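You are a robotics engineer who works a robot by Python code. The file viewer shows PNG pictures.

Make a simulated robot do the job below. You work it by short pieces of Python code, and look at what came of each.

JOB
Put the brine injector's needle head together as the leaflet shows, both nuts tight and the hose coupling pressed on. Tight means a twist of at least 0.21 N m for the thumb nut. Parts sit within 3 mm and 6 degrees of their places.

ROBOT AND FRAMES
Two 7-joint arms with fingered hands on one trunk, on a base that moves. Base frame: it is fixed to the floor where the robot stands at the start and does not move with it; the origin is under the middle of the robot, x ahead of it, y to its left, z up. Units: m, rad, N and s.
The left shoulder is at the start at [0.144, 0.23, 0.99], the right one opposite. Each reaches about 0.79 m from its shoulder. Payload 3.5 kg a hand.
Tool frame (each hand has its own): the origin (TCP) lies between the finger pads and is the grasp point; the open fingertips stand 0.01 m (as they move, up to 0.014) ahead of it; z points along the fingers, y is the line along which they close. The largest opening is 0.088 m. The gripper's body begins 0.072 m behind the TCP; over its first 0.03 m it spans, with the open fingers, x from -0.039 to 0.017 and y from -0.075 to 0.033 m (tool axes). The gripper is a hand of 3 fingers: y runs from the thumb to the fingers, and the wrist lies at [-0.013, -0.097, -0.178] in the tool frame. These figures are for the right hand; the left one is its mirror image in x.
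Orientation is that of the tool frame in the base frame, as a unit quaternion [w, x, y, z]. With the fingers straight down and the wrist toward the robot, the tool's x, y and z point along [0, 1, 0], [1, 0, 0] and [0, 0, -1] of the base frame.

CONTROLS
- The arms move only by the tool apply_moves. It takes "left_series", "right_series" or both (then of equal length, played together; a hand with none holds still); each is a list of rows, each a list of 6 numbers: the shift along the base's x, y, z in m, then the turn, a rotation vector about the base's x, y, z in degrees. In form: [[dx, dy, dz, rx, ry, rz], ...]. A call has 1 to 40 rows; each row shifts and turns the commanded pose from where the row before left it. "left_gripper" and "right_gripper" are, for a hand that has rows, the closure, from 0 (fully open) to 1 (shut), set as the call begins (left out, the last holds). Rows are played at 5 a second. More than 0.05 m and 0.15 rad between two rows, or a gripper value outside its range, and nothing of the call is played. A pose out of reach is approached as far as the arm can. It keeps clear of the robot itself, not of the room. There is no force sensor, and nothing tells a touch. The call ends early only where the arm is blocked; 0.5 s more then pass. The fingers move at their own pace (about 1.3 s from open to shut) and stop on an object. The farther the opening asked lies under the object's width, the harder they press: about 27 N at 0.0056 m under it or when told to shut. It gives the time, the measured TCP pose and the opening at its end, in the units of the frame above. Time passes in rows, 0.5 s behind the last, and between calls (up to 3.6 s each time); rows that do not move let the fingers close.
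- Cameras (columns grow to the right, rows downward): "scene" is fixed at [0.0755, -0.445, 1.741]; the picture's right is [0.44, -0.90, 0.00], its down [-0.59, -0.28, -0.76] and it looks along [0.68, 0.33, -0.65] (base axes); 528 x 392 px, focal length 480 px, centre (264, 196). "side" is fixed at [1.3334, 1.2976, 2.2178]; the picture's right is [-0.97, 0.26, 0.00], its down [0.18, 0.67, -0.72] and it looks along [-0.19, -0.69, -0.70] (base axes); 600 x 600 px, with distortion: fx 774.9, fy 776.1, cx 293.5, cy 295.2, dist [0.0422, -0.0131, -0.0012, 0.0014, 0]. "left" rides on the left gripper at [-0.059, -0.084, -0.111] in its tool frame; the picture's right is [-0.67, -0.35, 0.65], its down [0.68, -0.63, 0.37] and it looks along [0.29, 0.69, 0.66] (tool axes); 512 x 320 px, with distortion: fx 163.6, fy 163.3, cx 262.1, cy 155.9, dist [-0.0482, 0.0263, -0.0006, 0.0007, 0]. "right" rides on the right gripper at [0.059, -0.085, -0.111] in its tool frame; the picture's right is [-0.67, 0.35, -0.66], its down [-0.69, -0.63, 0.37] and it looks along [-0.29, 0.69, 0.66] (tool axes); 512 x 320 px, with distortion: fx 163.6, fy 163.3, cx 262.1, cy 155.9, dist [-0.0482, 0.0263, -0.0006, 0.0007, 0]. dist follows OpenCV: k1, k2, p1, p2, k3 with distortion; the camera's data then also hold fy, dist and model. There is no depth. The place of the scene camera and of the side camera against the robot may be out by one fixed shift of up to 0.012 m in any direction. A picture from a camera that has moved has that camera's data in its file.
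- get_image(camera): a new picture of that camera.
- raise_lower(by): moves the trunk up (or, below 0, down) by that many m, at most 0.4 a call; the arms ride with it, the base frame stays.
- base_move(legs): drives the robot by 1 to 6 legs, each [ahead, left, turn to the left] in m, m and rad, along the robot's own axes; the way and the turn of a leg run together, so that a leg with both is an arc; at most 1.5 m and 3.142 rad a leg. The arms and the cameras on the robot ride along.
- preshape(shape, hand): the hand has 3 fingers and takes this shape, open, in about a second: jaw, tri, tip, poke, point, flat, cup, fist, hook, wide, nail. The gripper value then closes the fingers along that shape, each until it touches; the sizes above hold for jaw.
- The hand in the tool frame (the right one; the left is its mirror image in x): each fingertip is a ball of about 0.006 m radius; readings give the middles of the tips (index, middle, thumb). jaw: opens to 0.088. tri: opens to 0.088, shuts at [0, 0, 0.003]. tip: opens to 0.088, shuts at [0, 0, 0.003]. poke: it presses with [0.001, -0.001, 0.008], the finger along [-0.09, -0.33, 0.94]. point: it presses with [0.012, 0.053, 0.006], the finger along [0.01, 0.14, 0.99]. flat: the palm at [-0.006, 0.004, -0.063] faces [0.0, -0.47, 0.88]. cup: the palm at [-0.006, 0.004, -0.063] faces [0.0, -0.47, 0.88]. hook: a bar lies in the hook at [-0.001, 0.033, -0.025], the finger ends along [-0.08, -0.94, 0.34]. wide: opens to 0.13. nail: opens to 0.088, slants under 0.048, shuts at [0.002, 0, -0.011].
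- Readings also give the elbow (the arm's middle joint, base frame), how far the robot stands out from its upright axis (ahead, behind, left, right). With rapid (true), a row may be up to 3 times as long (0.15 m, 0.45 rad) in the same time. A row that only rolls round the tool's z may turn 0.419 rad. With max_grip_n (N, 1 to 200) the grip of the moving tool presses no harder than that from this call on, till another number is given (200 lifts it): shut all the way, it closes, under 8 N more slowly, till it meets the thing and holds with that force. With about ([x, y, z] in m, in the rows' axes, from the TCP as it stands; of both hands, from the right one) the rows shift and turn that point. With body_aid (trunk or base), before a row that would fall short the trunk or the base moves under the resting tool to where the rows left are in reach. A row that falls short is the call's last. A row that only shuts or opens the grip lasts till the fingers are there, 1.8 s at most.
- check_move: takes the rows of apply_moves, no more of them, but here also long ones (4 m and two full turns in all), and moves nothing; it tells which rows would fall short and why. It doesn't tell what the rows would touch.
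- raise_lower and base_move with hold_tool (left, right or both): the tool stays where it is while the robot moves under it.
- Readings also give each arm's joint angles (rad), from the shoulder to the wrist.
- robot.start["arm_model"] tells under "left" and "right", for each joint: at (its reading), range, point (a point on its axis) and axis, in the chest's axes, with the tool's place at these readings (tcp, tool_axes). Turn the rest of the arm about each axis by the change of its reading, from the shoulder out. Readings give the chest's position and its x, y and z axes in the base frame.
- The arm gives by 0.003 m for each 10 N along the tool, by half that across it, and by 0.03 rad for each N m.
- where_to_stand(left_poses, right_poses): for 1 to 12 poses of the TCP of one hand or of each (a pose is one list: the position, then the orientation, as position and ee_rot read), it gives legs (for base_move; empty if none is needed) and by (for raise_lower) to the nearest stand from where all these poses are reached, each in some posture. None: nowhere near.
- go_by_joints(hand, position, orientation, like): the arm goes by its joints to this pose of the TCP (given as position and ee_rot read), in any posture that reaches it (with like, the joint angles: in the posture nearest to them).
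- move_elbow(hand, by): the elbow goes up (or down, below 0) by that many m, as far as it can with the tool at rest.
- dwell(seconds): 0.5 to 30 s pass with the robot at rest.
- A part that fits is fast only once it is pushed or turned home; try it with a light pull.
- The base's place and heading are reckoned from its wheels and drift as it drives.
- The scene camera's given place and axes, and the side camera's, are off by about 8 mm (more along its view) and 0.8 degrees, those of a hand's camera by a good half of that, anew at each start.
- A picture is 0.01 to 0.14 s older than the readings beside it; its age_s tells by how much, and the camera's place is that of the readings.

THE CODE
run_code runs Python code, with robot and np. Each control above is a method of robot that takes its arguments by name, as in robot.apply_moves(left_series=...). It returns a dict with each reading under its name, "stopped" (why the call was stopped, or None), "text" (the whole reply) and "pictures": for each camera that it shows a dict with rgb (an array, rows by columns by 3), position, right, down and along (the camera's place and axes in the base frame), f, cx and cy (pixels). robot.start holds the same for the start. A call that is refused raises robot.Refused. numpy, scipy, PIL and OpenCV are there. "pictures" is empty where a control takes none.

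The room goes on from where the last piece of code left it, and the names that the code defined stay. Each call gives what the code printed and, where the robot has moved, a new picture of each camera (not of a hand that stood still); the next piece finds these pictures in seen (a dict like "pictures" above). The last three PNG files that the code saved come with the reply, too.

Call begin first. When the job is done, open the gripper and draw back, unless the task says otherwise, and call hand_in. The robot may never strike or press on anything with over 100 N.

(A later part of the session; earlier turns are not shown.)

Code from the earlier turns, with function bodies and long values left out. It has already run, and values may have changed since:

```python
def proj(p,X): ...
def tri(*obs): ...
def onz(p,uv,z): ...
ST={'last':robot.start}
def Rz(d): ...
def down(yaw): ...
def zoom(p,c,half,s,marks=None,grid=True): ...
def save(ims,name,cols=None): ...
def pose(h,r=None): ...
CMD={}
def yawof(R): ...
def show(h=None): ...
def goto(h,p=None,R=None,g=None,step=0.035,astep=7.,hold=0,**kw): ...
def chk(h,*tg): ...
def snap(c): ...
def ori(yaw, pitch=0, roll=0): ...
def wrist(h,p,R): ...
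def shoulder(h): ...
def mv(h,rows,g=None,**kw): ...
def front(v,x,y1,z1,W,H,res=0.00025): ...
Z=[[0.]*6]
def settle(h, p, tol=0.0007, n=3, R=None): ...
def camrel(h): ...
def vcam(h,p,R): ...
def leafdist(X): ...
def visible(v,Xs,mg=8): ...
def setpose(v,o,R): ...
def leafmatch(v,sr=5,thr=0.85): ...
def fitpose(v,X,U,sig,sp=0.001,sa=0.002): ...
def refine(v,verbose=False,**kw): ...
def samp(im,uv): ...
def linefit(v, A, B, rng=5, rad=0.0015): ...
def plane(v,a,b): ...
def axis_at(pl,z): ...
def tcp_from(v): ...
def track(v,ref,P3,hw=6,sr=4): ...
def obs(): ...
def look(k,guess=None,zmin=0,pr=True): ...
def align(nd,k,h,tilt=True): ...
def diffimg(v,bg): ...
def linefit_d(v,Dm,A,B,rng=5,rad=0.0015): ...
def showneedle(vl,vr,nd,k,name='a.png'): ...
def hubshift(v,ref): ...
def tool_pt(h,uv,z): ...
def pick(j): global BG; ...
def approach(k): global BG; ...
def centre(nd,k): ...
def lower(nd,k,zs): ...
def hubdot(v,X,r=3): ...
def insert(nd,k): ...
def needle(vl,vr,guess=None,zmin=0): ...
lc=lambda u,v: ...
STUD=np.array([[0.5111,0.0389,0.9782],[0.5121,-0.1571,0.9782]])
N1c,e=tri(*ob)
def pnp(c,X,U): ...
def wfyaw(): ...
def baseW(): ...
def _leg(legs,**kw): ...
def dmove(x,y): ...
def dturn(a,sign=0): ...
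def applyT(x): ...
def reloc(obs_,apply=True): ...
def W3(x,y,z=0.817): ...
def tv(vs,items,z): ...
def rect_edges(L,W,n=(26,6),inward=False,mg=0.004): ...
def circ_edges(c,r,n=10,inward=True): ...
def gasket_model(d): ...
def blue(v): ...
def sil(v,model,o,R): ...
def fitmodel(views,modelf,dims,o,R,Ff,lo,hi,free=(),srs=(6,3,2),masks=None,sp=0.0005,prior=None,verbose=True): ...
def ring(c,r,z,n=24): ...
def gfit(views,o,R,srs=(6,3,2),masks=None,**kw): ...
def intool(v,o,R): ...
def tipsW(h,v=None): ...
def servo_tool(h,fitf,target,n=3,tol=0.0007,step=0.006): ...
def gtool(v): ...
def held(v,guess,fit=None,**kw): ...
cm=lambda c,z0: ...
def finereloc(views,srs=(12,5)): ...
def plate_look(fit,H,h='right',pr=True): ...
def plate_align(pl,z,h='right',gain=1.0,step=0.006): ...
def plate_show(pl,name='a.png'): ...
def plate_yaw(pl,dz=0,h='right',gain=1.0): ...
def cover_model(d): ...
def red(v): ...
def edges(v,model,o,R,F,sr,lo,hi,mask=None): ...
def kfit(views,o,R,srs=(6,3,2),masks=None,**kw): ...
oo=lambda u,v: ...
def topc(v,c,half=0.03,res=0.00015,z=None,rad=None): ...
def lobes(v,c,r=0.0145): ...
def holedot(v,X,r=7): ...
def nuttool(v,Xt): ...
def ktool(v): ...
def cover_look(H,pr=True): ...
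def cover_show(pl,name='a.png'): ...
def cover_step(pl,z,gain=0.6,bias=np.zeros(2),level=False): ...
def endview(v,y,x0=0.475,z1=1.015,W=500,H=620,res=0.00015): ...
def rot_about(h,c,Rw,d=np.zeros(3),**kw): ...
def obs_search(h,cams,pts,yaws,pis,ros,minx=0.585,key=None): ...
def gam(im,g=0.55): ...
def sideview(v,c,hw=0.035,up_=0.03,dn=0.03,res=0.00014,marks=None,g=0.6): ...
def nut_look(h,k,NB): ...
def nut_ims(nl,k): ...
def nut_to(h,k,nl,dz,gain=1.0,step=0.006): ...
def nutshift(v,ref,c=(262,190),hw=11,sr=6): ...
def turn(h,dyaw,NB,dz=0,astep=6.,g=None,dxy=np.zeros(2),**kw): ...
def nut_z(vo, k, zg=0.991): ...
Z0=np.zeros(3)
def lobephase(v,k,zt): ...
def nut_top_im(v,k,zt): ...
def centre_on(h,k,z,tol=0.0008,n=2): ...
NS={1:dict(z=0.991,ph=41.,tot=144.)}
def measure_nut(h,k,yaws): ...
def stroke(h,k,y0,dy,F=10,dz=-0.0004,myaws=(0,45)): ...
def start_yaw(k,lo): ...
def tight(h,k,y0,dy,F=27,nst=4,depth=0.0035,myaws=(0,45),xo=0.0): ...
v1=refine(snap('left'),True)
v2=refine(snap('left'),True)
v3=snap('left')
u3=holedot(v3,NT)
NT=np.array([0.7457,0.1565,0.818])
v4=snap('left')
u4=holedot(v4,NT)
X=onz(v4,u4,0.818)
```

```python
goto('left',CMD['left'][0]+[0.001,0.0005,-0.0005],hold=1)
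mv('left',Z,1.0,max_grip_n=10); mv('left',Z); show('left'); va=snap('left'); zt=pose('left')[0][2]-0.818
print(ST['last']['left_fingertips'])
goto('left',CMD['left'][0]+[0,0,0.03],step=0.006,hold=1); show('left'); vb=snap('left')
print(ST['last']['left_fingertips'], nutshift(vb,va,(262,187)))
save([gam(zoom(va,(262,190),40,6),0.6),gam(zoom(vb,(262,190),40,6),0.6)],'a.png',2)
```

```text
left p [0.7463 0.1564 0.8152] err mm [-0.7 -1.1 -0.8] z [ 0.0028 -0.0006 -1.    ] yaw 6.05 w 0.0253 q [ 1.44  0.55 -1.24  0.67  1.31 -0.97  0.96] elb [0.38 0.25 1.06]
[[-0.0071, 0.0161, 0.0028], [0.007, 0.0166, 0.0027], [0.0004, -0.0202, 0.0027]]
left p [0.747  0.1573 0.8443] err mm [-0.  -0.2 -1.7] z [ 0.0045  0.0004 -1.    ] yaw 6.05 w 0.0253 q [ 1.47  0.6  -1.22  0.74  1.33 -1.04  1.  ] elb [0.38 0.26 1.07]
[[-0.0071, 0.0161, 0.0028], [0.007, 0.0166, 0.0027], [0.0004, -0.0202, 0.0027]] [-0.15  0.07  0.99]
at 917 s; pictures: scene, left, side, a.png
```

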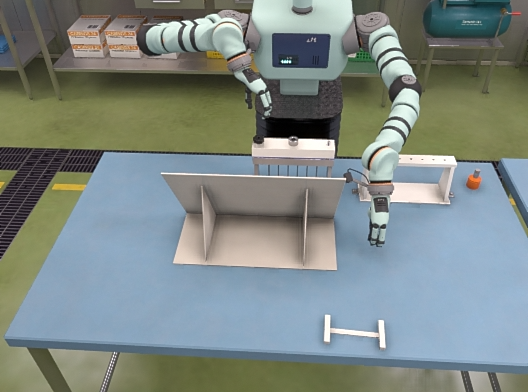

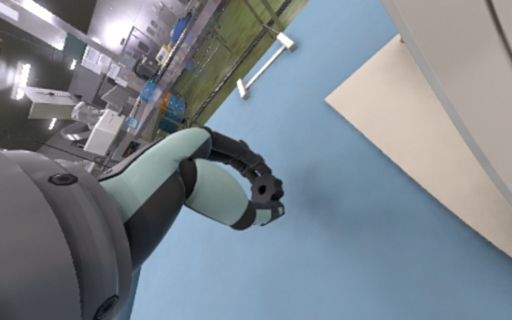

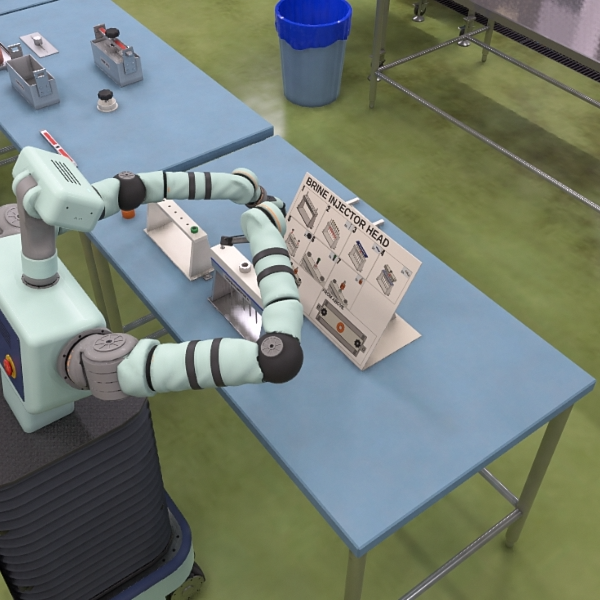

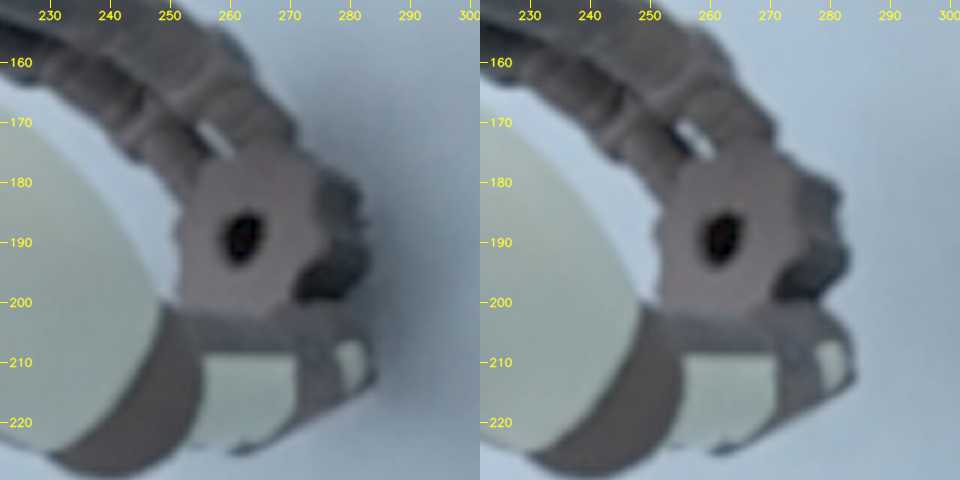

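```python
NREF=vb
goto('left',[0.72,0.16,0.96],down(4),step=0.018)
goto('left',[0.66,0.16,1.04],down(0),step=0.02); show('left')
pOR=np.array([0.627,-0.060,0.983]); RoR=ori(90,0,27)
vv=vcam('right',pOR,RoR); print(vv['position'], visible(vv,[STUD[0],STUD[0]+[0,0,0.02],STUD[0]-[0,0,0.015]]), proj(vv,STUD[0]))
print(chk('right',(pOR+[0,0,0.10],RoR),(pOR,RoR)))
box=np.array([pOR+RoR@[a,b,c] for a in(-0.024,0.024) for b in(-0.06,0.062) for c in(0.01,-0.06)]); print(leafdist(box).min(), box.min(0), box.max(0))
```

```text
left p [0.6573 0.1604 1.0382] err mm [-2.7  0.4 -1.8] z [ 0.0035  0.002  -1.    ] yaw 0.36 w 0.0245 q [ 1.69  1.04 -1.17  1.44  1.66 -1.51  1.27] elb [0.34 0.35 1.17]
[ 0.5712 -0.1793  1.0409] 68.76007 [195.8613  83.9517]
every row is in reach
right fingertips at the last pose, as now bent (base frame): [[1.182, -0.185, 0.995], [1.17, -0.192, 0.995], [1.147, -0.141, 0.968]]
0.05472797688222049 [ 0.603  -0.1407  0.9469] [ 0.651  -0.0002  1.0646]
at 920 s; pictures: scene, left, side
```

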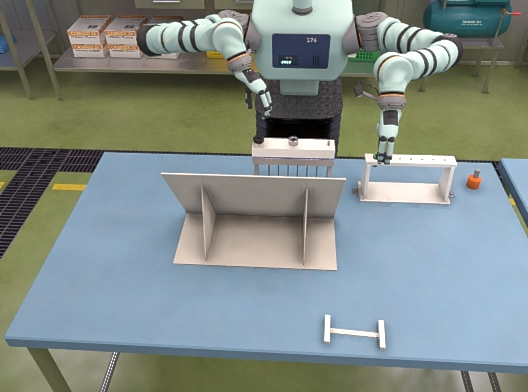

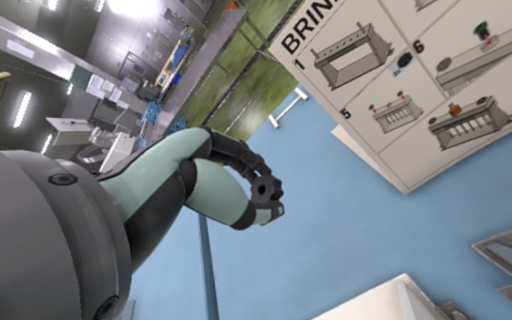

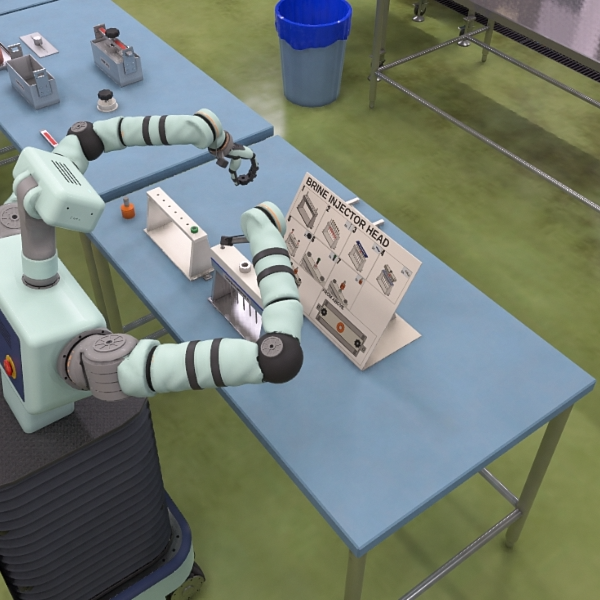

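```python
goto('right',pOR+[0,0,0.10],RoR,g=0.15,step=0.03)
goto('right',pOR,RoR,step=0.02,hold=1); show('right')
print(chk('left',(STUD[0]+[0,0,0.06],down(0)),(STUD[0]+[0,0,0.01],down(45)),(STUD[0]+[0,0,0.01],down(-30)),(STUD[0]+[0,0,0.01],down(-100))))
for y in (45,20,0,-45,-90): print(y,np.linalg.norm(wrist('left',STUD[0]+[0,0,0.01],down(y))-shoulder('left')))
goto('left',STUD[0]+[0,0,0.06],down(0),step=0.02,hold=2); show('left')
vo=refine(snap('right'),True); vh=refine(snap('left'),True); print(nutshift(vh,NREF,(262,189)))
```

```text
right p [ 0.6264 -0.0598  0.982 ] err mm [-0.6  0.2 -1. ] z [-0.0022  0.4572 -0.8894] yaw 90.03 w 0.0732 q [ 1.4   0.5  -0.64  0.87  2.43 -1.5  -0.72] elb [ 0.37 -0.33  1.06]
every row is in reach
left fingertips at the last pose, as now bent (base frame): [[1.312, -0.168, 0.985], [1.298, -0.174, 0.985], [1.319, -0.205, 0.986]]
45 0.4084679769646375
20 0.3742402333312552
0 0.35857992936900446
-45 0.3754309644132532
-90 0.44351676116781674
left p [0.51   0.0377 1.0377] err mm [-1.1 -1.2 -2.1] z [ 0.0008  0.0027 -1.    ] yaw -0.26 w 0.0245 q [ 1.87  1.   -1.3   2.02  1.77 -1.77  2.01] elb [0.34 0.33 1.21]
right 3 d [-1.1546  0.42    0.2898  0.2639 -0.5182 -1.1735] res 0.07
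left 19 d [ 0.3488 -0.8645  0.4229  0.4312  1.7559 -0.3094] res 0.05
[-0.45 -0.25  0.97]
at 928 s; pictures: scene, right, left, side
```

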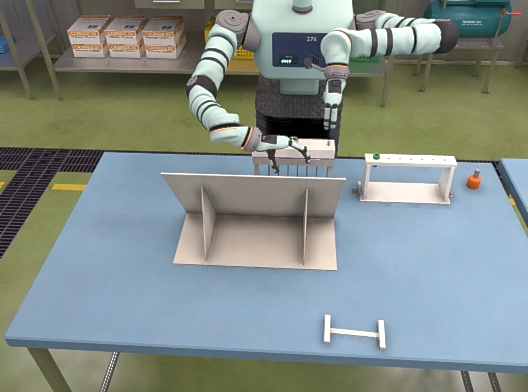

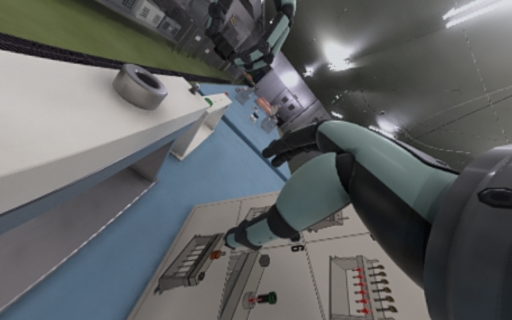

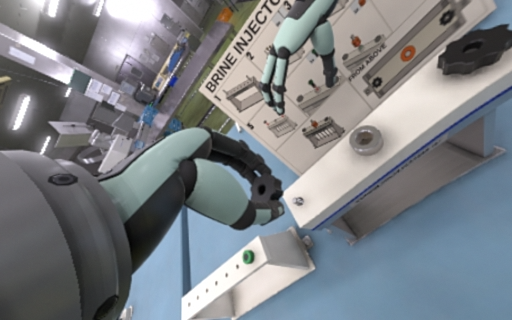

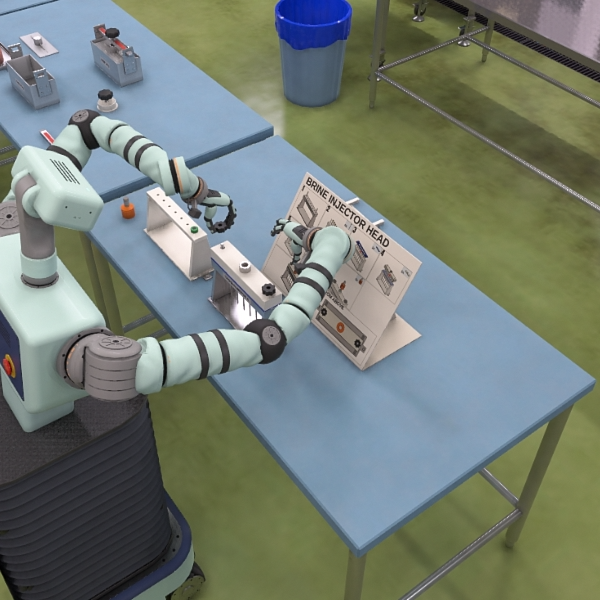

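```python
Xt=tcp_from(vh)[0]+[0,0,0.0025]; u=holedot(vh,Xt); nt=tool_pt('left',u,-0.0025); print(u,nt)
NB=np.array([nt[0],nt[1],0.0153])
nl=nut_look('left',0,NB); nut_to('left',0,nl,0.007,step=0.008); nl=nut_look('left',0,NB); ims=nut_ims(nl,0)
ims[0]=sideview(nl['v'][1],STUD[0],up_=0.035,dn=0.025,marks=[nl['b'],nl['b']+[0,0,0.018]])
save(ims,'a.png',2)
```

```text
[261.321  188.9438] [ 0.0015  0.0001 -0.0025]
nut bottom - stud top mm [-1.7 -0.9 42.2] yaw -0.2 cam-cmd [-1.8 -2.4 -2.5] w 0.0245
nut bottom - stud top mm [0.2 1.1 8.3] yaw -0.2 cam-cmd [-1.6 -1.3 -1.3] w 0.0245
at 929 s; pictures: scene, left, side, a.png
```

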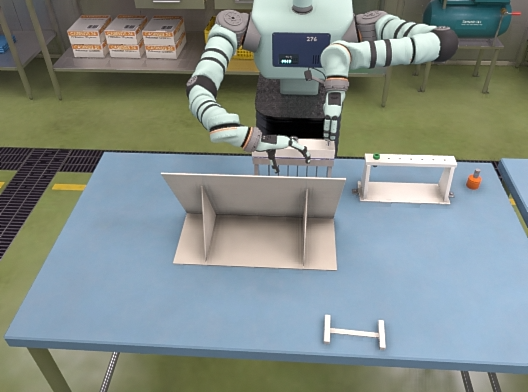

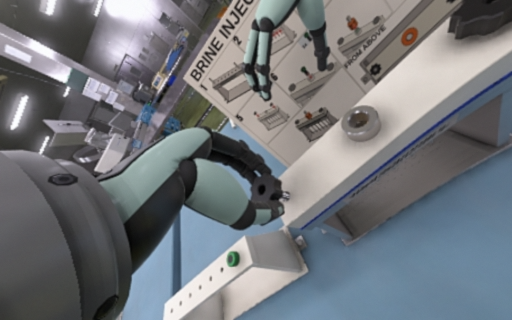

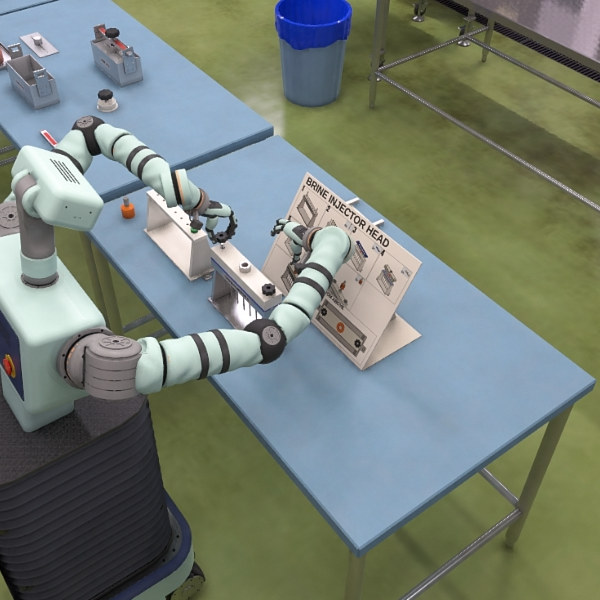

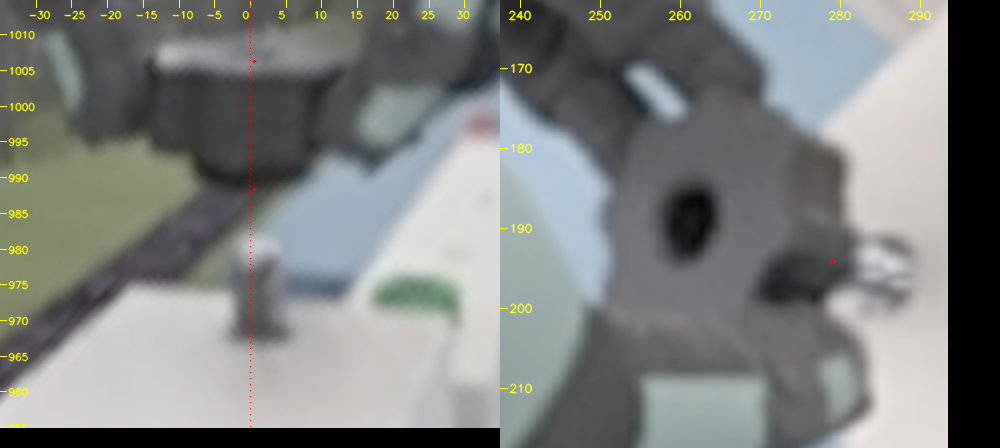

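```python
NB[2]=0.0142
ims=[]
def nim(nl,k=0): 
    im=nut_ims(nl,k); im[0]=sideview(nl['v'][1],STUD[k],up_=0.035,dn=0.025,marks=[nl['b'],nl['b']+[0,0,0.018]]); return im
for dy in (-45,-35):
    turn('left',dy,NB,astep=6); mv('left',Z); nl=nut_look('left',0,NB); ims+=nim(nl); print(nutshift(nl['v'][0],NREF,(262,189))); show('left')
for dy in (110,):
    turn('left',dy,NB,astep=6); mv('left',Z); nl=nut_look('left',0,NB); ims+=nim(nl); print(nutshift(nl['v'][0],NREF,(262,189))); show('left')
save(ims,'a.png',4)
```

```text
nut bottom - stud top mm [ 0.4  2.  10. ] yaw -44.8 cam-cmd [-1.4 -0.3 -0.6] w 0.0245
[-0.27  0.01  0.97]
left p [0.5114 0.0403 1.0043] err mm [-0.4  0.  -0.3] z [ 0.0044 -0.0035 -1.    ] yaw -44.99 w 0.0245 q [ 1.54  1.1  -1.06  1.97  1.75 -1.29  0.86] elb [0.32 0.37 1.15]
nut bottom - stud top mm [1.5 0.2 9.2] yaw -79.9 cam-cmd [-0.3 -2.1 -1.5] w 0.0223
[0.01 1.13 0.95]
left p [0.5108 0.0394 1.0044] err mm [-0.6 -1.6 -0.2] z [-0.0011 -0.0059 -1.    ] yaw -79.86 w 0.0223 q [ 1.46  1.01 -0.93  1.73  2.21 -1.4   0.01] elb [0.33 0.36 1.12]
nut bottom - stud top mm [1.4 1.3 9.5] yaw 30.1 cam-cmd [-0.4 -1.1 -1.2] w 0.0218
[0.85 0.18 0.94]
left p [0.5145 0.0395 1.0033] err mm [ 1.  -0.4 -1.3] z [ 0.0029  0.0056 -1.    ] yaw 30.06 w 0.0218 q [ 2.02  0.84 -1.56  1.92  1.94 -1.97  2.67] elb [0.35 0.28 1.24]
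at 938 s; pictures: scene, left, side, a.png
```

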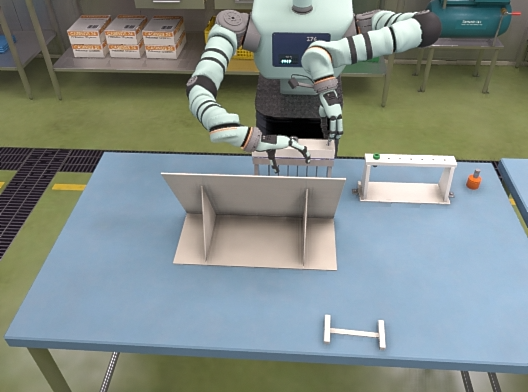

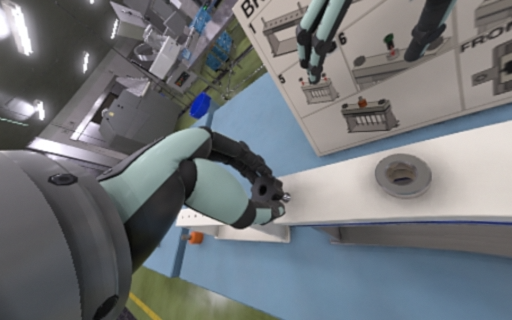

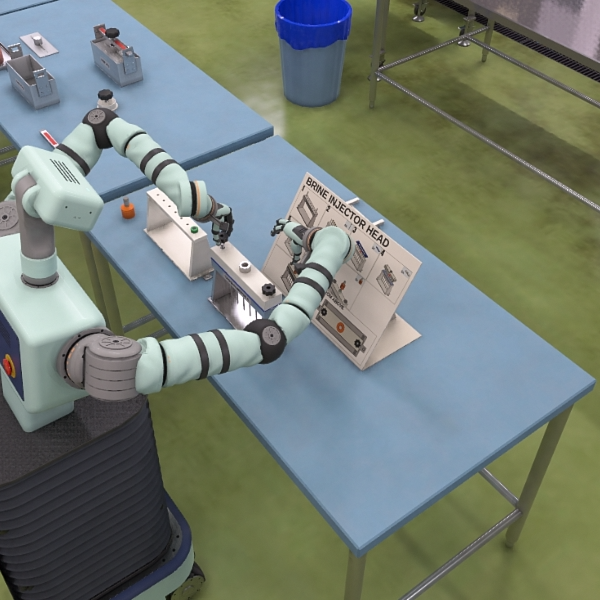

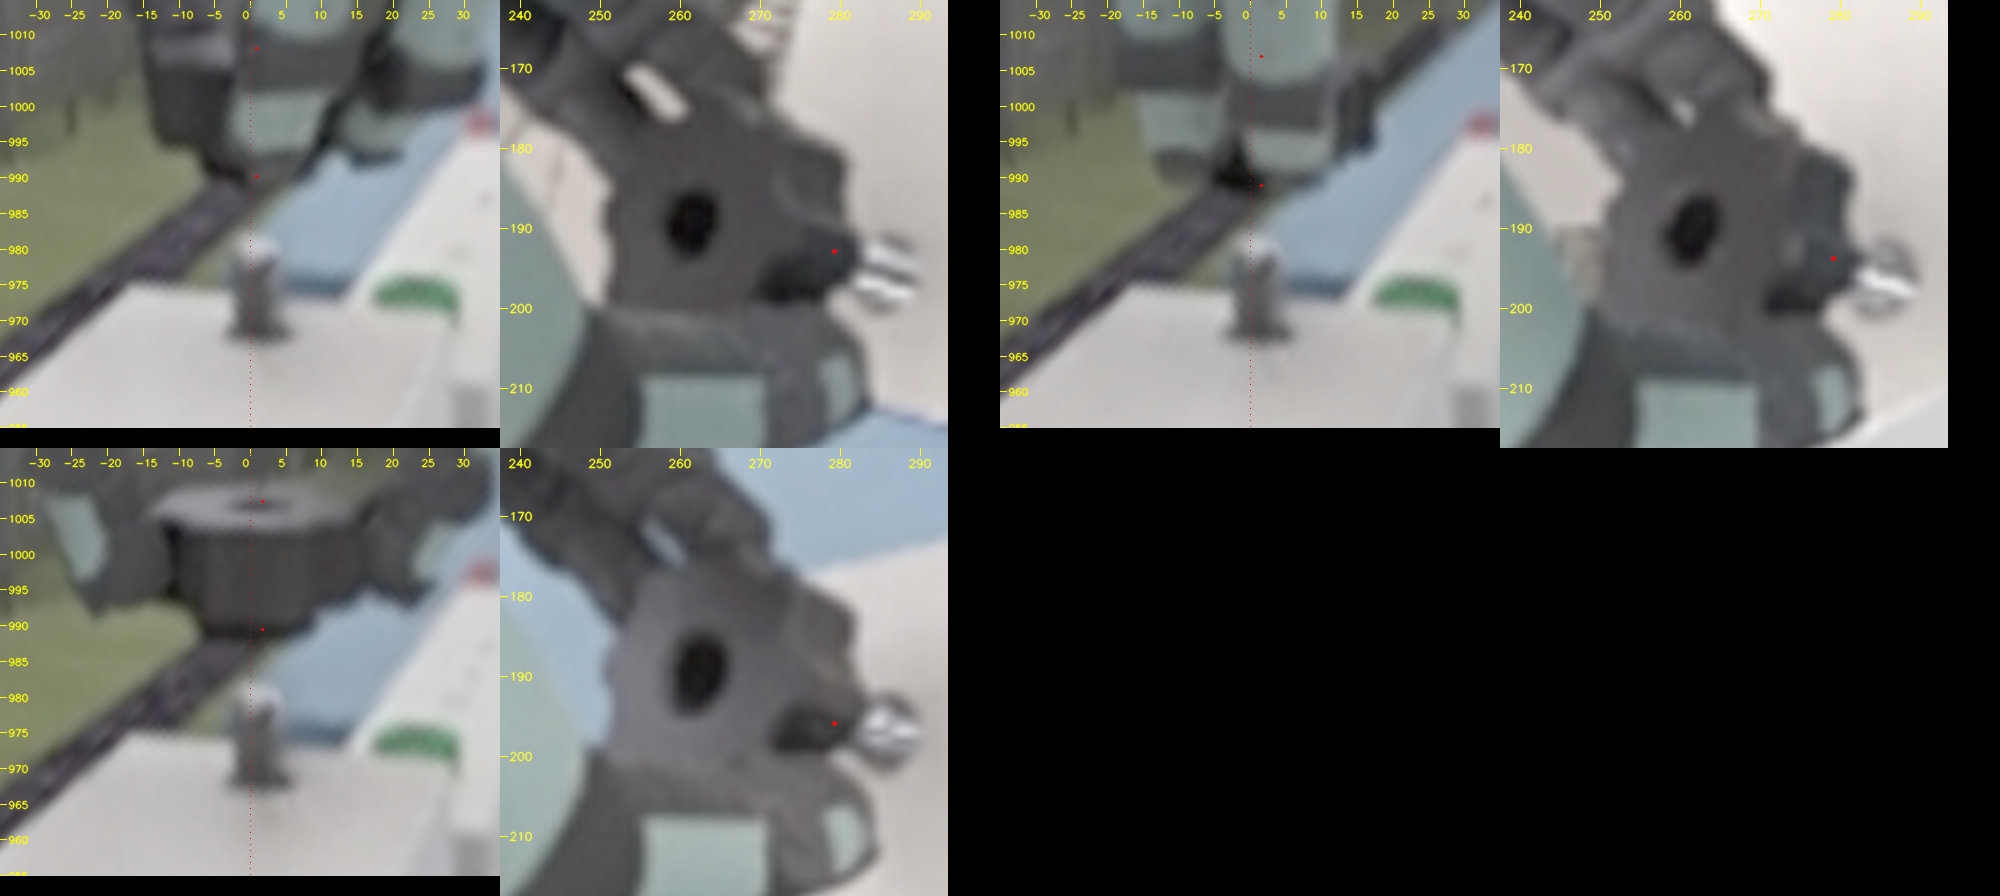

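```python
def upNB(h,vh,ztop=-0.0038):
    Xt=tcp_from(vh)[0]+[0,0,-ztop]; u=holedot(vh,Xt); nt=tool_pt(h,u,ztop); return nt
for zt_ in (-0.0025,-0.0038): print(zt_,upNB('left',nl['v'][0],zt_))
nt=upNB('left',nl['v'][0],-0.003); NB=np.array([nt[0],nt[1],0.0145]); print(NB)
nl=nut_look('left',0,NB); nut_to('left',0,nl,0.002,gain=0.8,step=0.003); nl=nut_look('left',0,NB); ims=nim(nl)
save(ims,'a.png',2)
```

```text
-0.0025 [ 0.0004 -0.0011 -0.0025]
-0.0038 [-0.0004 -0.0021 -0.0038]
[ 0.0001 -0.0015  0.0145]
nut bottom - stud top mm [ 0.7 -0.7  9.1] yaw 30.1 cam-cmd [-0.4 -1.1 -1.2] w 0.0218
nut bottom - stud top mm [-0.4 -1.   1.9] yaw 30.0 cam-cmd [-0.9 -2.  -1.3] w 0.0218
at 939 s; pictures: scene, left, side, a.png
```

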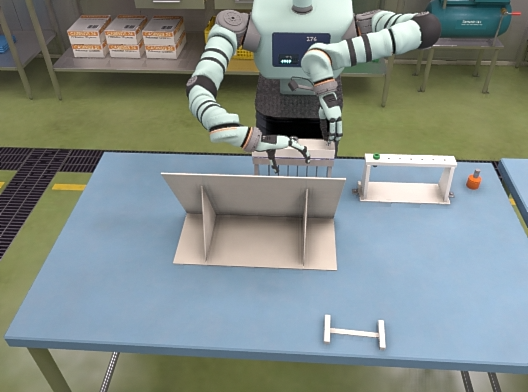

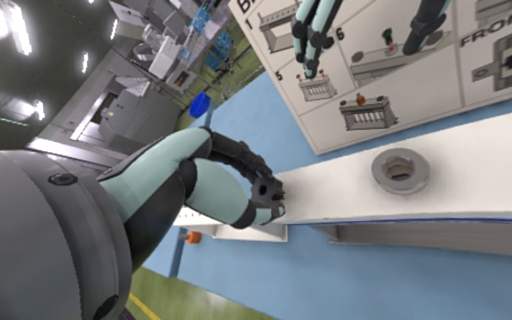

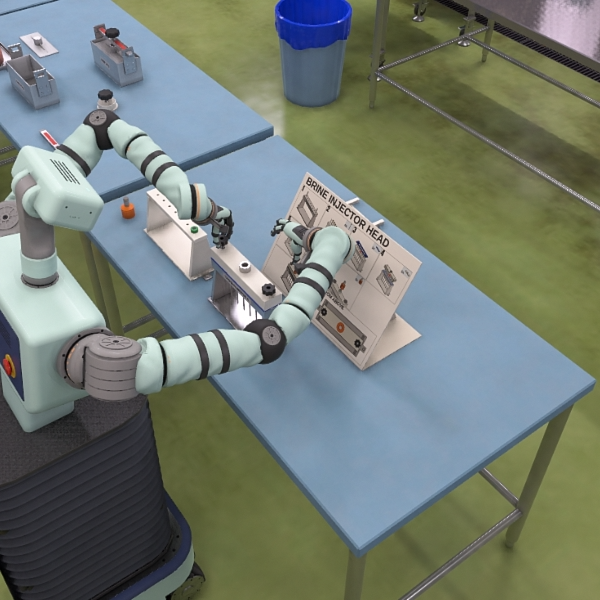

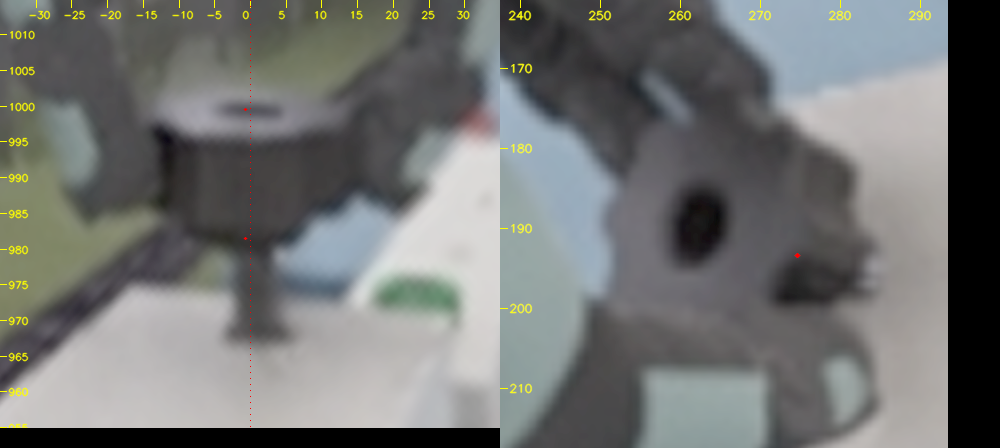

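```python
NREF2=nl['v'][0]
goto('left',CMD['left'][0]+[0.0006,0.0008,0],hold=1); nl=nut_look('left',0,NB); ims=[]
for i in range(2):
    goto('left',CMD['left'][0]+[0,0,-0.003],step=0.001,hold=1); nl=nut_look('left',0,NB); ims+=nim(nl); s=nutshift(nl['v'][0],NREF2,(262,189)); print(s)
    if s is None or np.hypot(s[0],s[1])>1.2: break
save(ims,'a.png',4)
```

```text
nut bottom - stud top mm [0.6 0.9 2.3] yaw 30.0 cam-cmd [-0.6 -0.8 -0.9] w 0.0218
nut bottom - stud top mm [ 0.9  0.2 -0.3] yaw 30.0 cam-cmd [-0.2 -1.6 -0.5] w 0.0218
[-0.  0.  1.]
nut bottom - stud top mm [ 0.7  0.4 -4.7] yaw 30.0 cam-cmd [-0.5 -1.4 -1.9] w 0.0218
[-0.03 -0.05  1.  ]
at 942 s; pictures: scene, left, side, a.png
```

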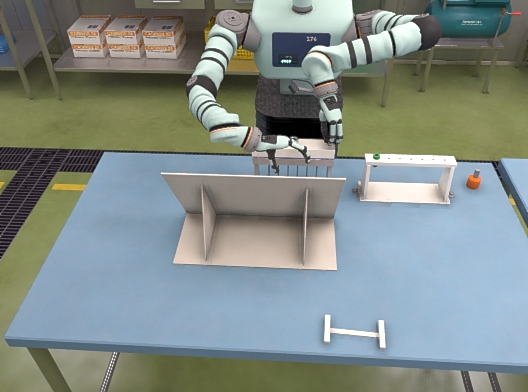

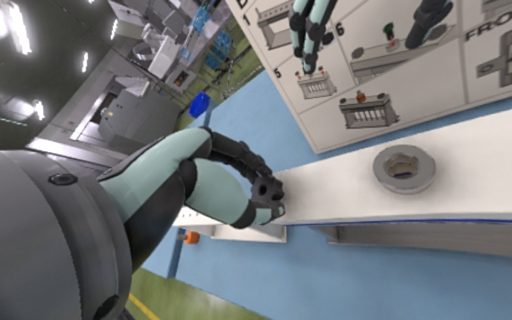

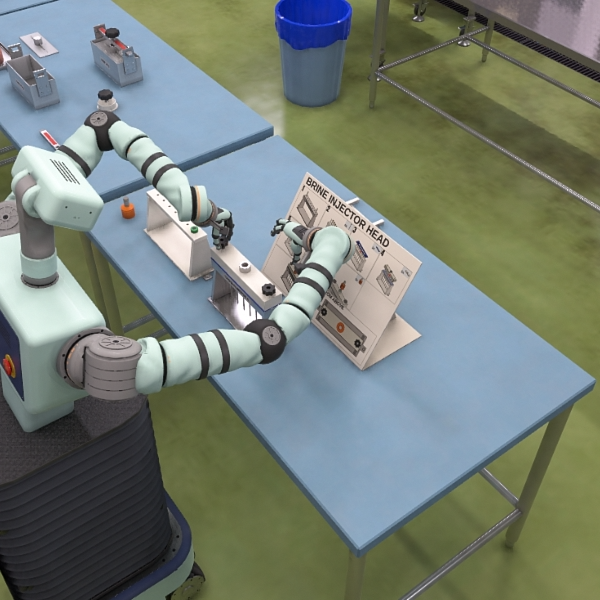

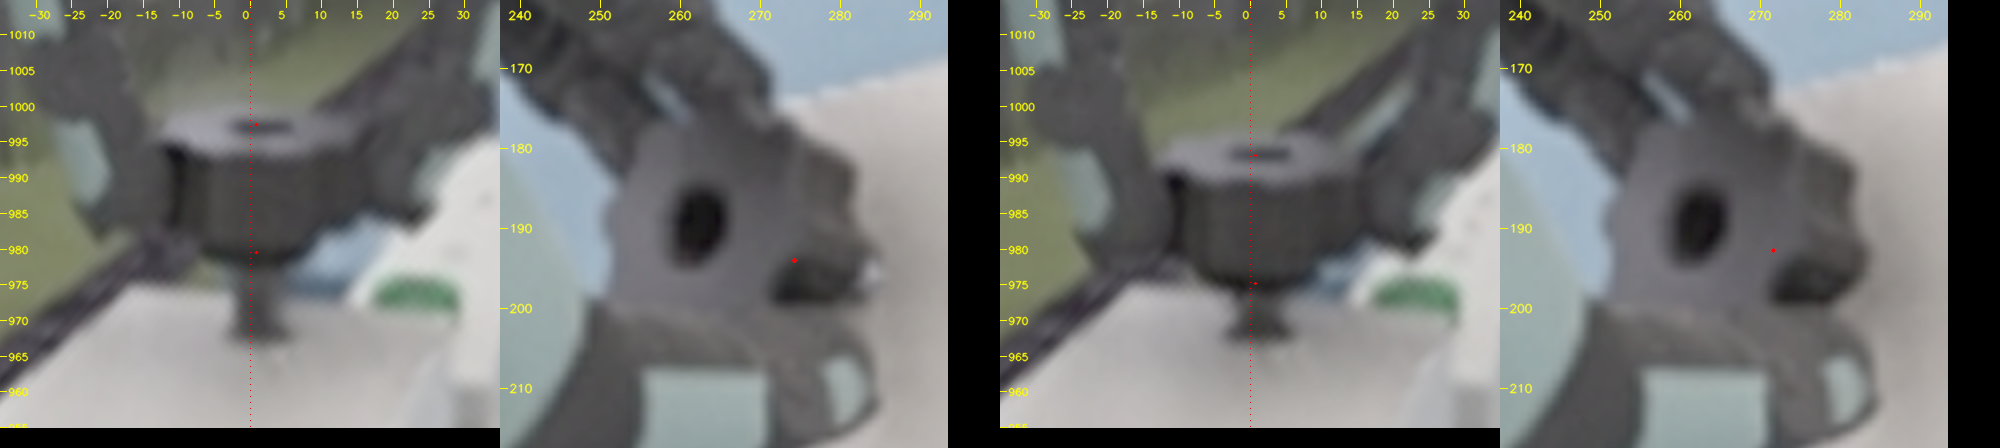

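```python
ims=[]
goto('left',CMD['left'][0]+[0,0,-0.003],step=0.001,hold=1); nl=nut_look('left',0,NB); ims+=nim(nl); print(nutshift(nl['v'][0],NREF2,(262,189)), nut_z(nl['v'][1],0,0.991))
for dy in (-30,-95):
    turn('left',dy,NB,-0.0003,astep=6); mv('left',Z); nl=nut_look('left',0,NB); ims+=nim(nl); print(nutshift(nl['v'][0],NREF2,(262,189)), nut_z(nl['v'][1],0,0.991)); show('left')
save(ims,'a.png',4)
```

```text
nut bottom - stud top mm [ 0.7  0.5 -6.5] yaw 29.9 cam-cmd [-0.4 -1.3 -0.7] w 0.0217
[-0.34 -0.42  0.98] (np.float64(0.9913), 38.3)
nut bottom - stud top mm [-0. -0. -7.] yaw 0.0 cam-cmd [-1.2 -1.7 -0.9] w 0.0229
[-0.77 -0.07  0.95] (np.float64(0.9912), 38.2)
left p [0.5127 0.04   0.9873] err mm [-1.  -0.6 -0.9] z [ 0.0054 -0.0015 -1.    ] yaw -0.00 w 0.0229 q [ 1.79  0.99 -1.37  2.05  1.61 -1.69  2.04] elb [0.35 0.33 1.19]
nut bottom - stud top mm [-0.8  1.2 -7.3] yaw -95.1 cam-cmd [-1.9 -0.3 -0.8] w 0.0218
[-0.9   0.82  0.96] (np.float64(0.9902), 0.9)
left p [0.5101 0.0402 0.986 ] err mm [-1.9  1.1 -1.9] z [-0.005  -0.0089 -0.9999] yaw -95.10 w 0.0218 q [ 1.46  0.95 -0.97  1.61  2.39 -1.5  -0.3 ] elb [0.35 0.35 1.11]
at 949 s; pictures: scene, left, side, a.png
```

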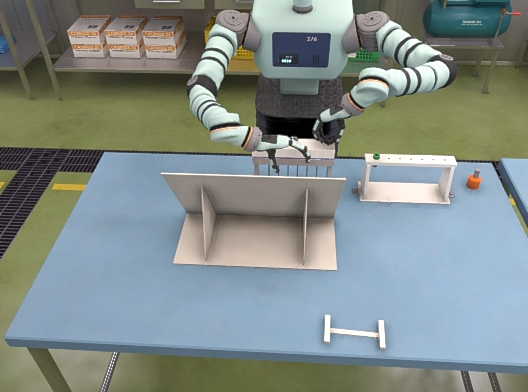

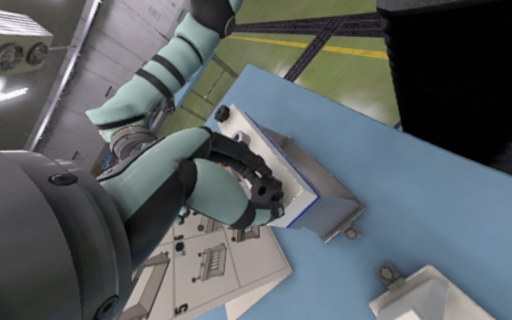

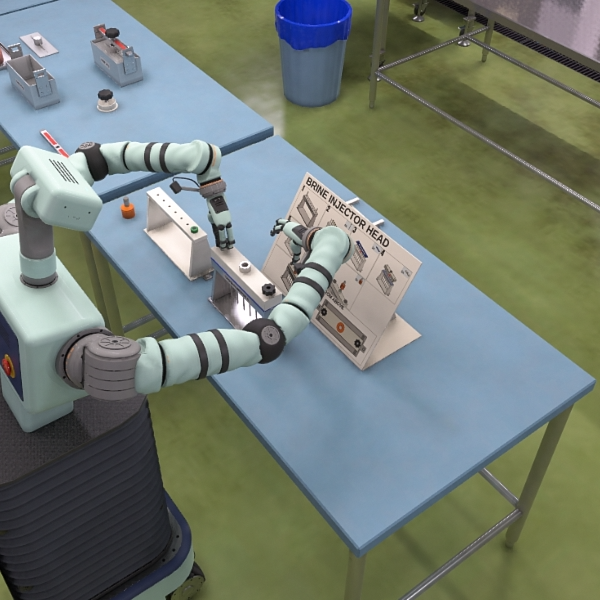

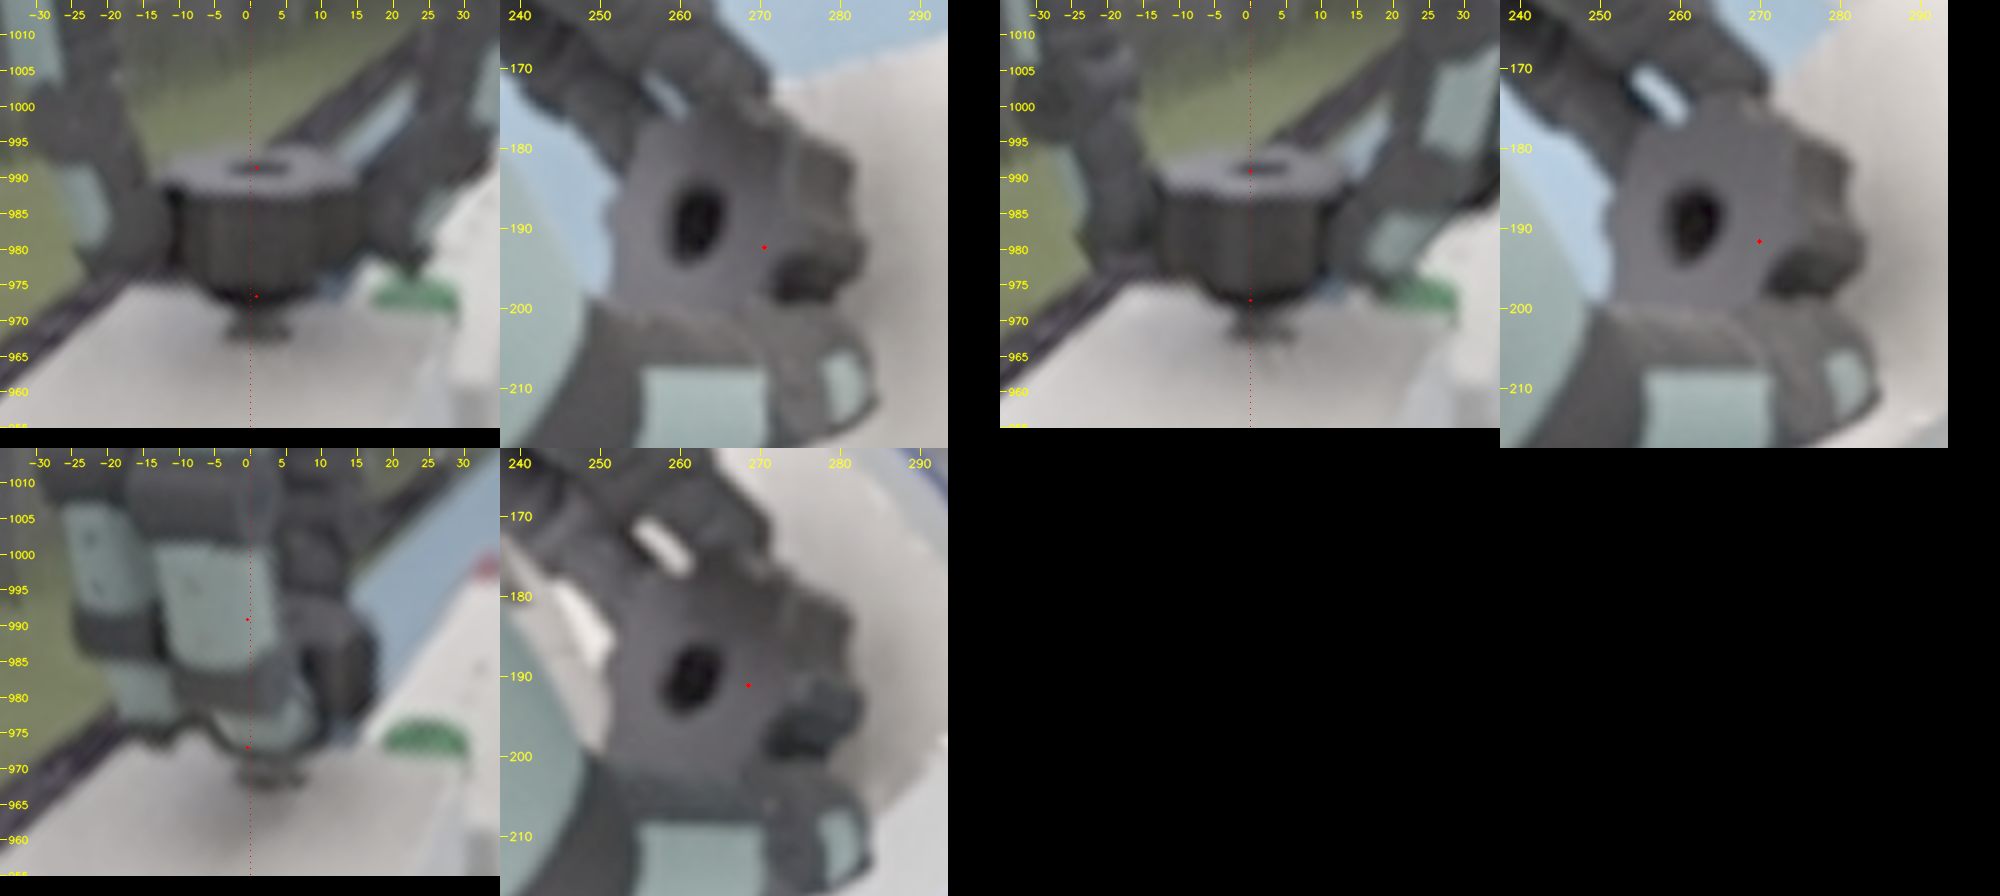

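```python
VO_REF=refine(snap('right'))
mv('left',Z,0.45); mv('left',Z)
NS[0]=dict(z=0.9908,ph=0.,tot=125.)
cs=[]; ims=[]
for y in (-60,-30,0,25):
    turn('left',y-yawof(CMD['left'][1]),Z0,astep=8); v=refine(snap('left'),True); vo=refine(snap('right'),True)
    X=np.r_[STUD[0][:2],0.9908]; c=onz(v,holedot(v,X),0.9908); cs.append(c); print(y,(c-X)*1000,lobes(v,X),nut_z(vo,0,0.990)); ims+=[nut_top_im(v,0,0.9908),sideview(vo,STUD[0],up_=0.022,dn=0.023)]
save(ims,'a.png',4)
```

```text
left 4 d [-0.9521 -0.2862 -0.0151  0.3969 -0.8473  1.7053] res 0.11
right 3 d [-0.5869  0.3604  0.3024  0.8418  0.3652 -1.0458] res 0.09
-60 [-1.2571  0.6603  0.    ] (np.float64(38.31447000825402), np.float64(12.237572597044533)) (np.float64(0.9929), 1.0)
left 12 d [-0.3232 -0.7588  0.494   1.4306  0.5952  0.0816] res 0.05
right 3 d [-0.5574  0.3752  0.3064  0.7689  0.3292 -0.924 ] res 0.06
-30 [-0.0886  0.9547  0.    ] (np.float64(43.94965995312671), np.float64(15.291808119611227)) (np.float64(0.991), 41.4)
left 16 d [ 0.0314 -0.2988  0.0293 -1.2068  0.8007  0.586 ] res 0.12
right 3 d [-0.7092  0.0044  0.3881  1.2699  0.3386 -0.9429] res 0.07
0 [-0.1554  0.2036  0.    ] (np.float64(41.65062190506003), np.float64(21.740718323408394)) (np.float64(0.9912), 45.6)
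left 10 d [ 0.4453 -0.6176  0.2644 -0.2798  0.645  -0.1583] res 0.13
right 3 d [-0.6478  0.1919  0.3409  0.6869  0.3626 -0.7064] res 0.06
25 [ 0.1518 -0.1753  0.    ] (np.float64(37.72451417565333), np.float64(8.408978427421689)) (np.float64(0.9912), 43.2)
at 956 s; pictures: scene, left, side, a.png
```

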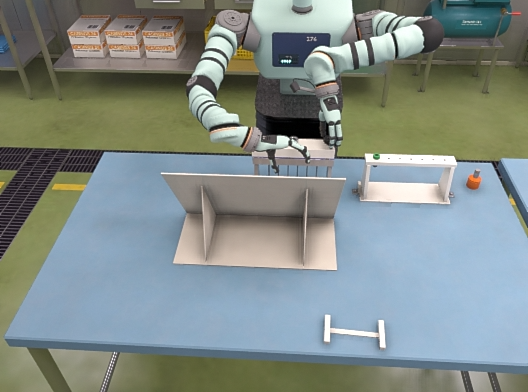

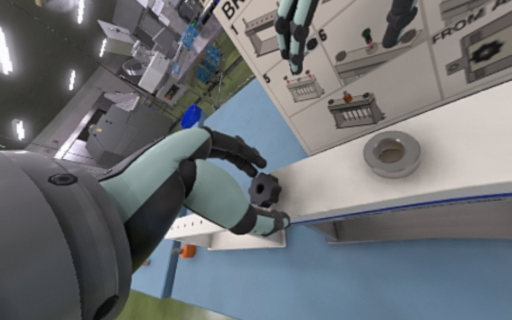

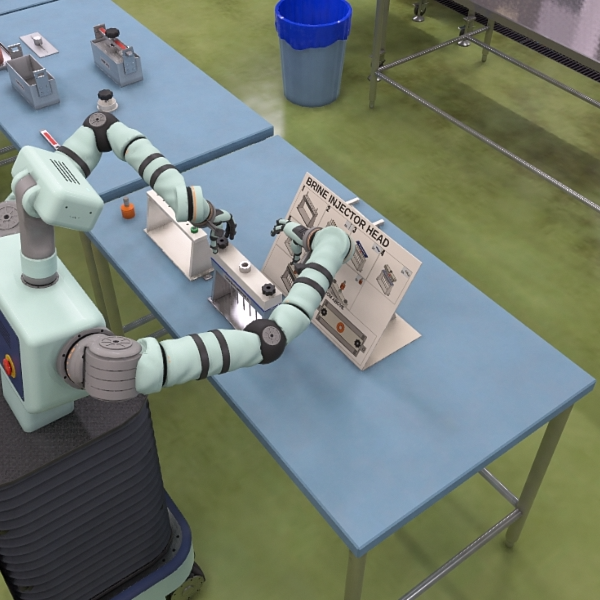

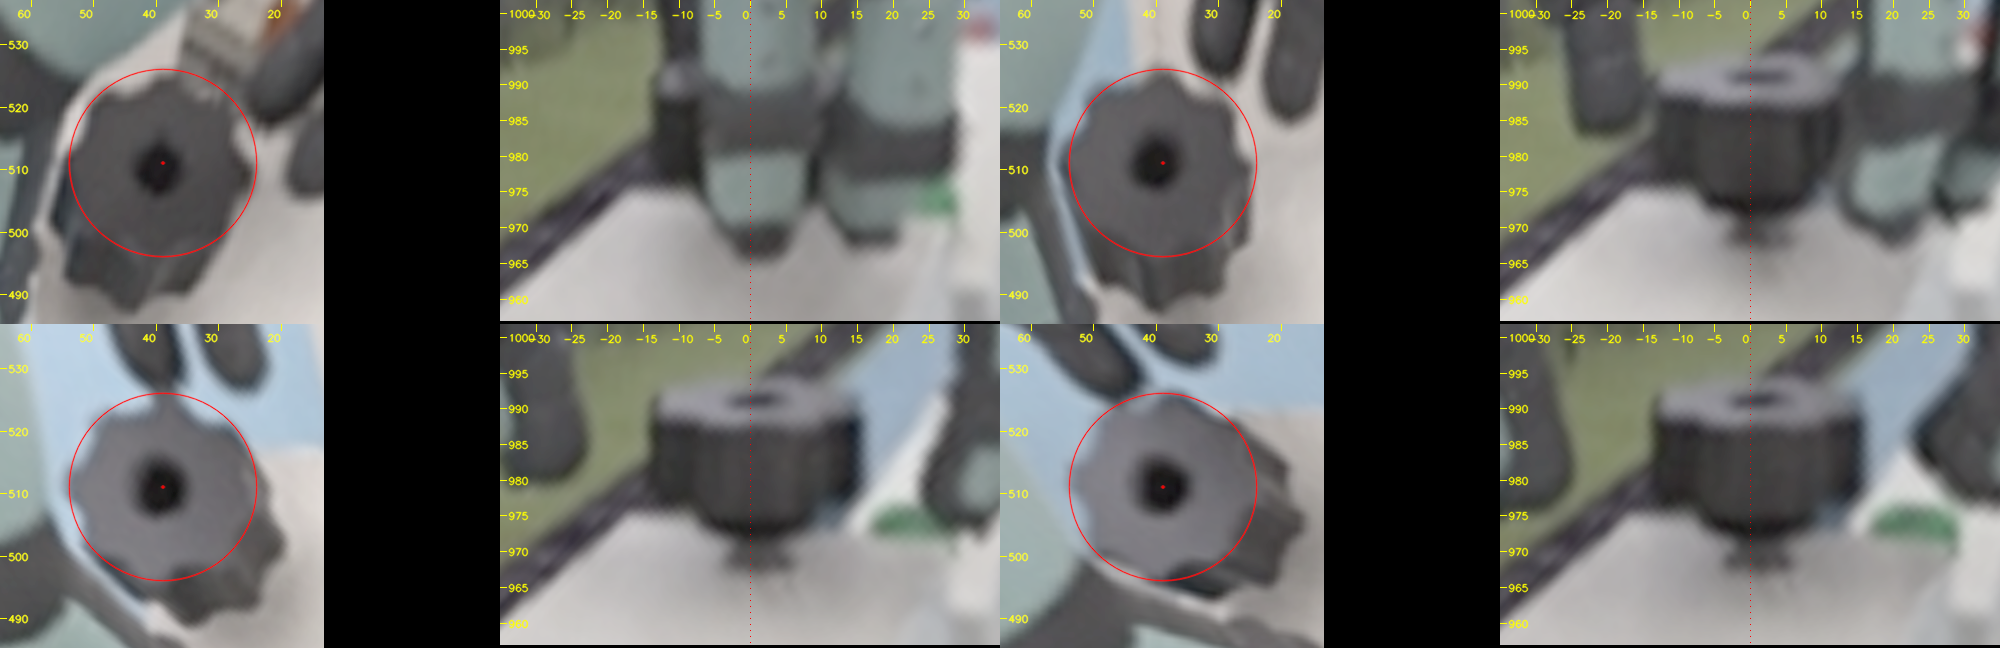

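```python
NS[0].update(z=0.9912,ph=42.)
p=CMD['left'][0]
print(chk('left',(p,down(-50)),(p,down(-110)),(p,down(-135))))
print([ (j['range']) for j in robot.start['arm_model']['left']['joints']] if 'joints' in robot.start['arm_model']['left'] else robot.start['arm_model']['left'])
ims=[]
y0=start_yaw(0,-12); im,d=stroke('left',0,y0,-(y0+115),myaws=(-25,0)); ims+=im; show('left')
y0=start_yaw(0,-12); im,d=stroke('left',0,y0,-(y0+115),myaws=(-25,0)); ims+=im
save(ims,'a.png',4)
```

```text
every row is in reach
left fingertips at the last pose, as now bent (base frame): [[1.325, -0.16, 0.982], [1.311, -0.157, 0.983], [1.304, -0.218, 0.983]]
{'at': [2.33263, 1.01159, -1.34321, 1.83905, 2.03069, -1.85092, 1.94098], 'range': [[-1.15192, 2.96706], [-0.40143, 2.56563], [-2.56563, 2.56563], [0.03491, 2.51327], [-2.86234, 2.86234], [-2.86234, 2.86234], [-3.00197, 3.00197]], 'point': [[0.0356, 0.1739, -0.0001], [0.0499, 0.2314, 0.0321], [0.0991, 0.2738, 0.0948], [0.2228, 0.3474, 0.2515], [0.2538, 0.2644, 0.2885], [0.2824, 0.0748, 0.3201], [0.3296, 0.0748, 0.2918]], 'axis': [[0.0009, -0.9556, -0.2947], [-0.6933, -0.213, 0.6884], [-0.5451, -0.4698, -0.6943], [0.7818, 0.0142, -0.6234], [-0.1474, 0.9756, -0.1626], [-0.8443, 0.3126, -0.4352], [-0.8575, 0.0001, 0.5145]], 'slides': [False, False, False, False, False, False, False], 'tcp': [0.439, 0.062, 0.1916], 'tool_axes': [[-0.0004, 1.0, -0.0009], [0.9269, 0.0007, 0.3752], [0.3752, -0.0007, -0.9269]]}
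stroke -3..-115 F10 w 0.0242 0.0250 lag 0.03 z 0.9906 phase 22.2 (lost 2.2 mod 45) [[22.3, 10.6], [22.1, 16.5]] err [-0.9  0.2]
left p [0.5108 0.037  0.9888] err mm [-0.8 -2.3 -1.2] z [ 0.0054 -0.0015 -1.    ] yaw 0.10 w 0.0476 q [ 1.83  0.99 -1.4   2.06  1.61 -1.66  2.05] elb [0.34 0.33 1.2 ]
stroke 22..-115 F10 w 0.0247 0.0242 lag -0.04 z 0.9901 phase 21.9 (lost 1.9 mod 45) [[21.0, 19.1], [23.0, 17.2]] err [1.1 0.1]
at 982 s; pictures: scene, left, side, a.png
```

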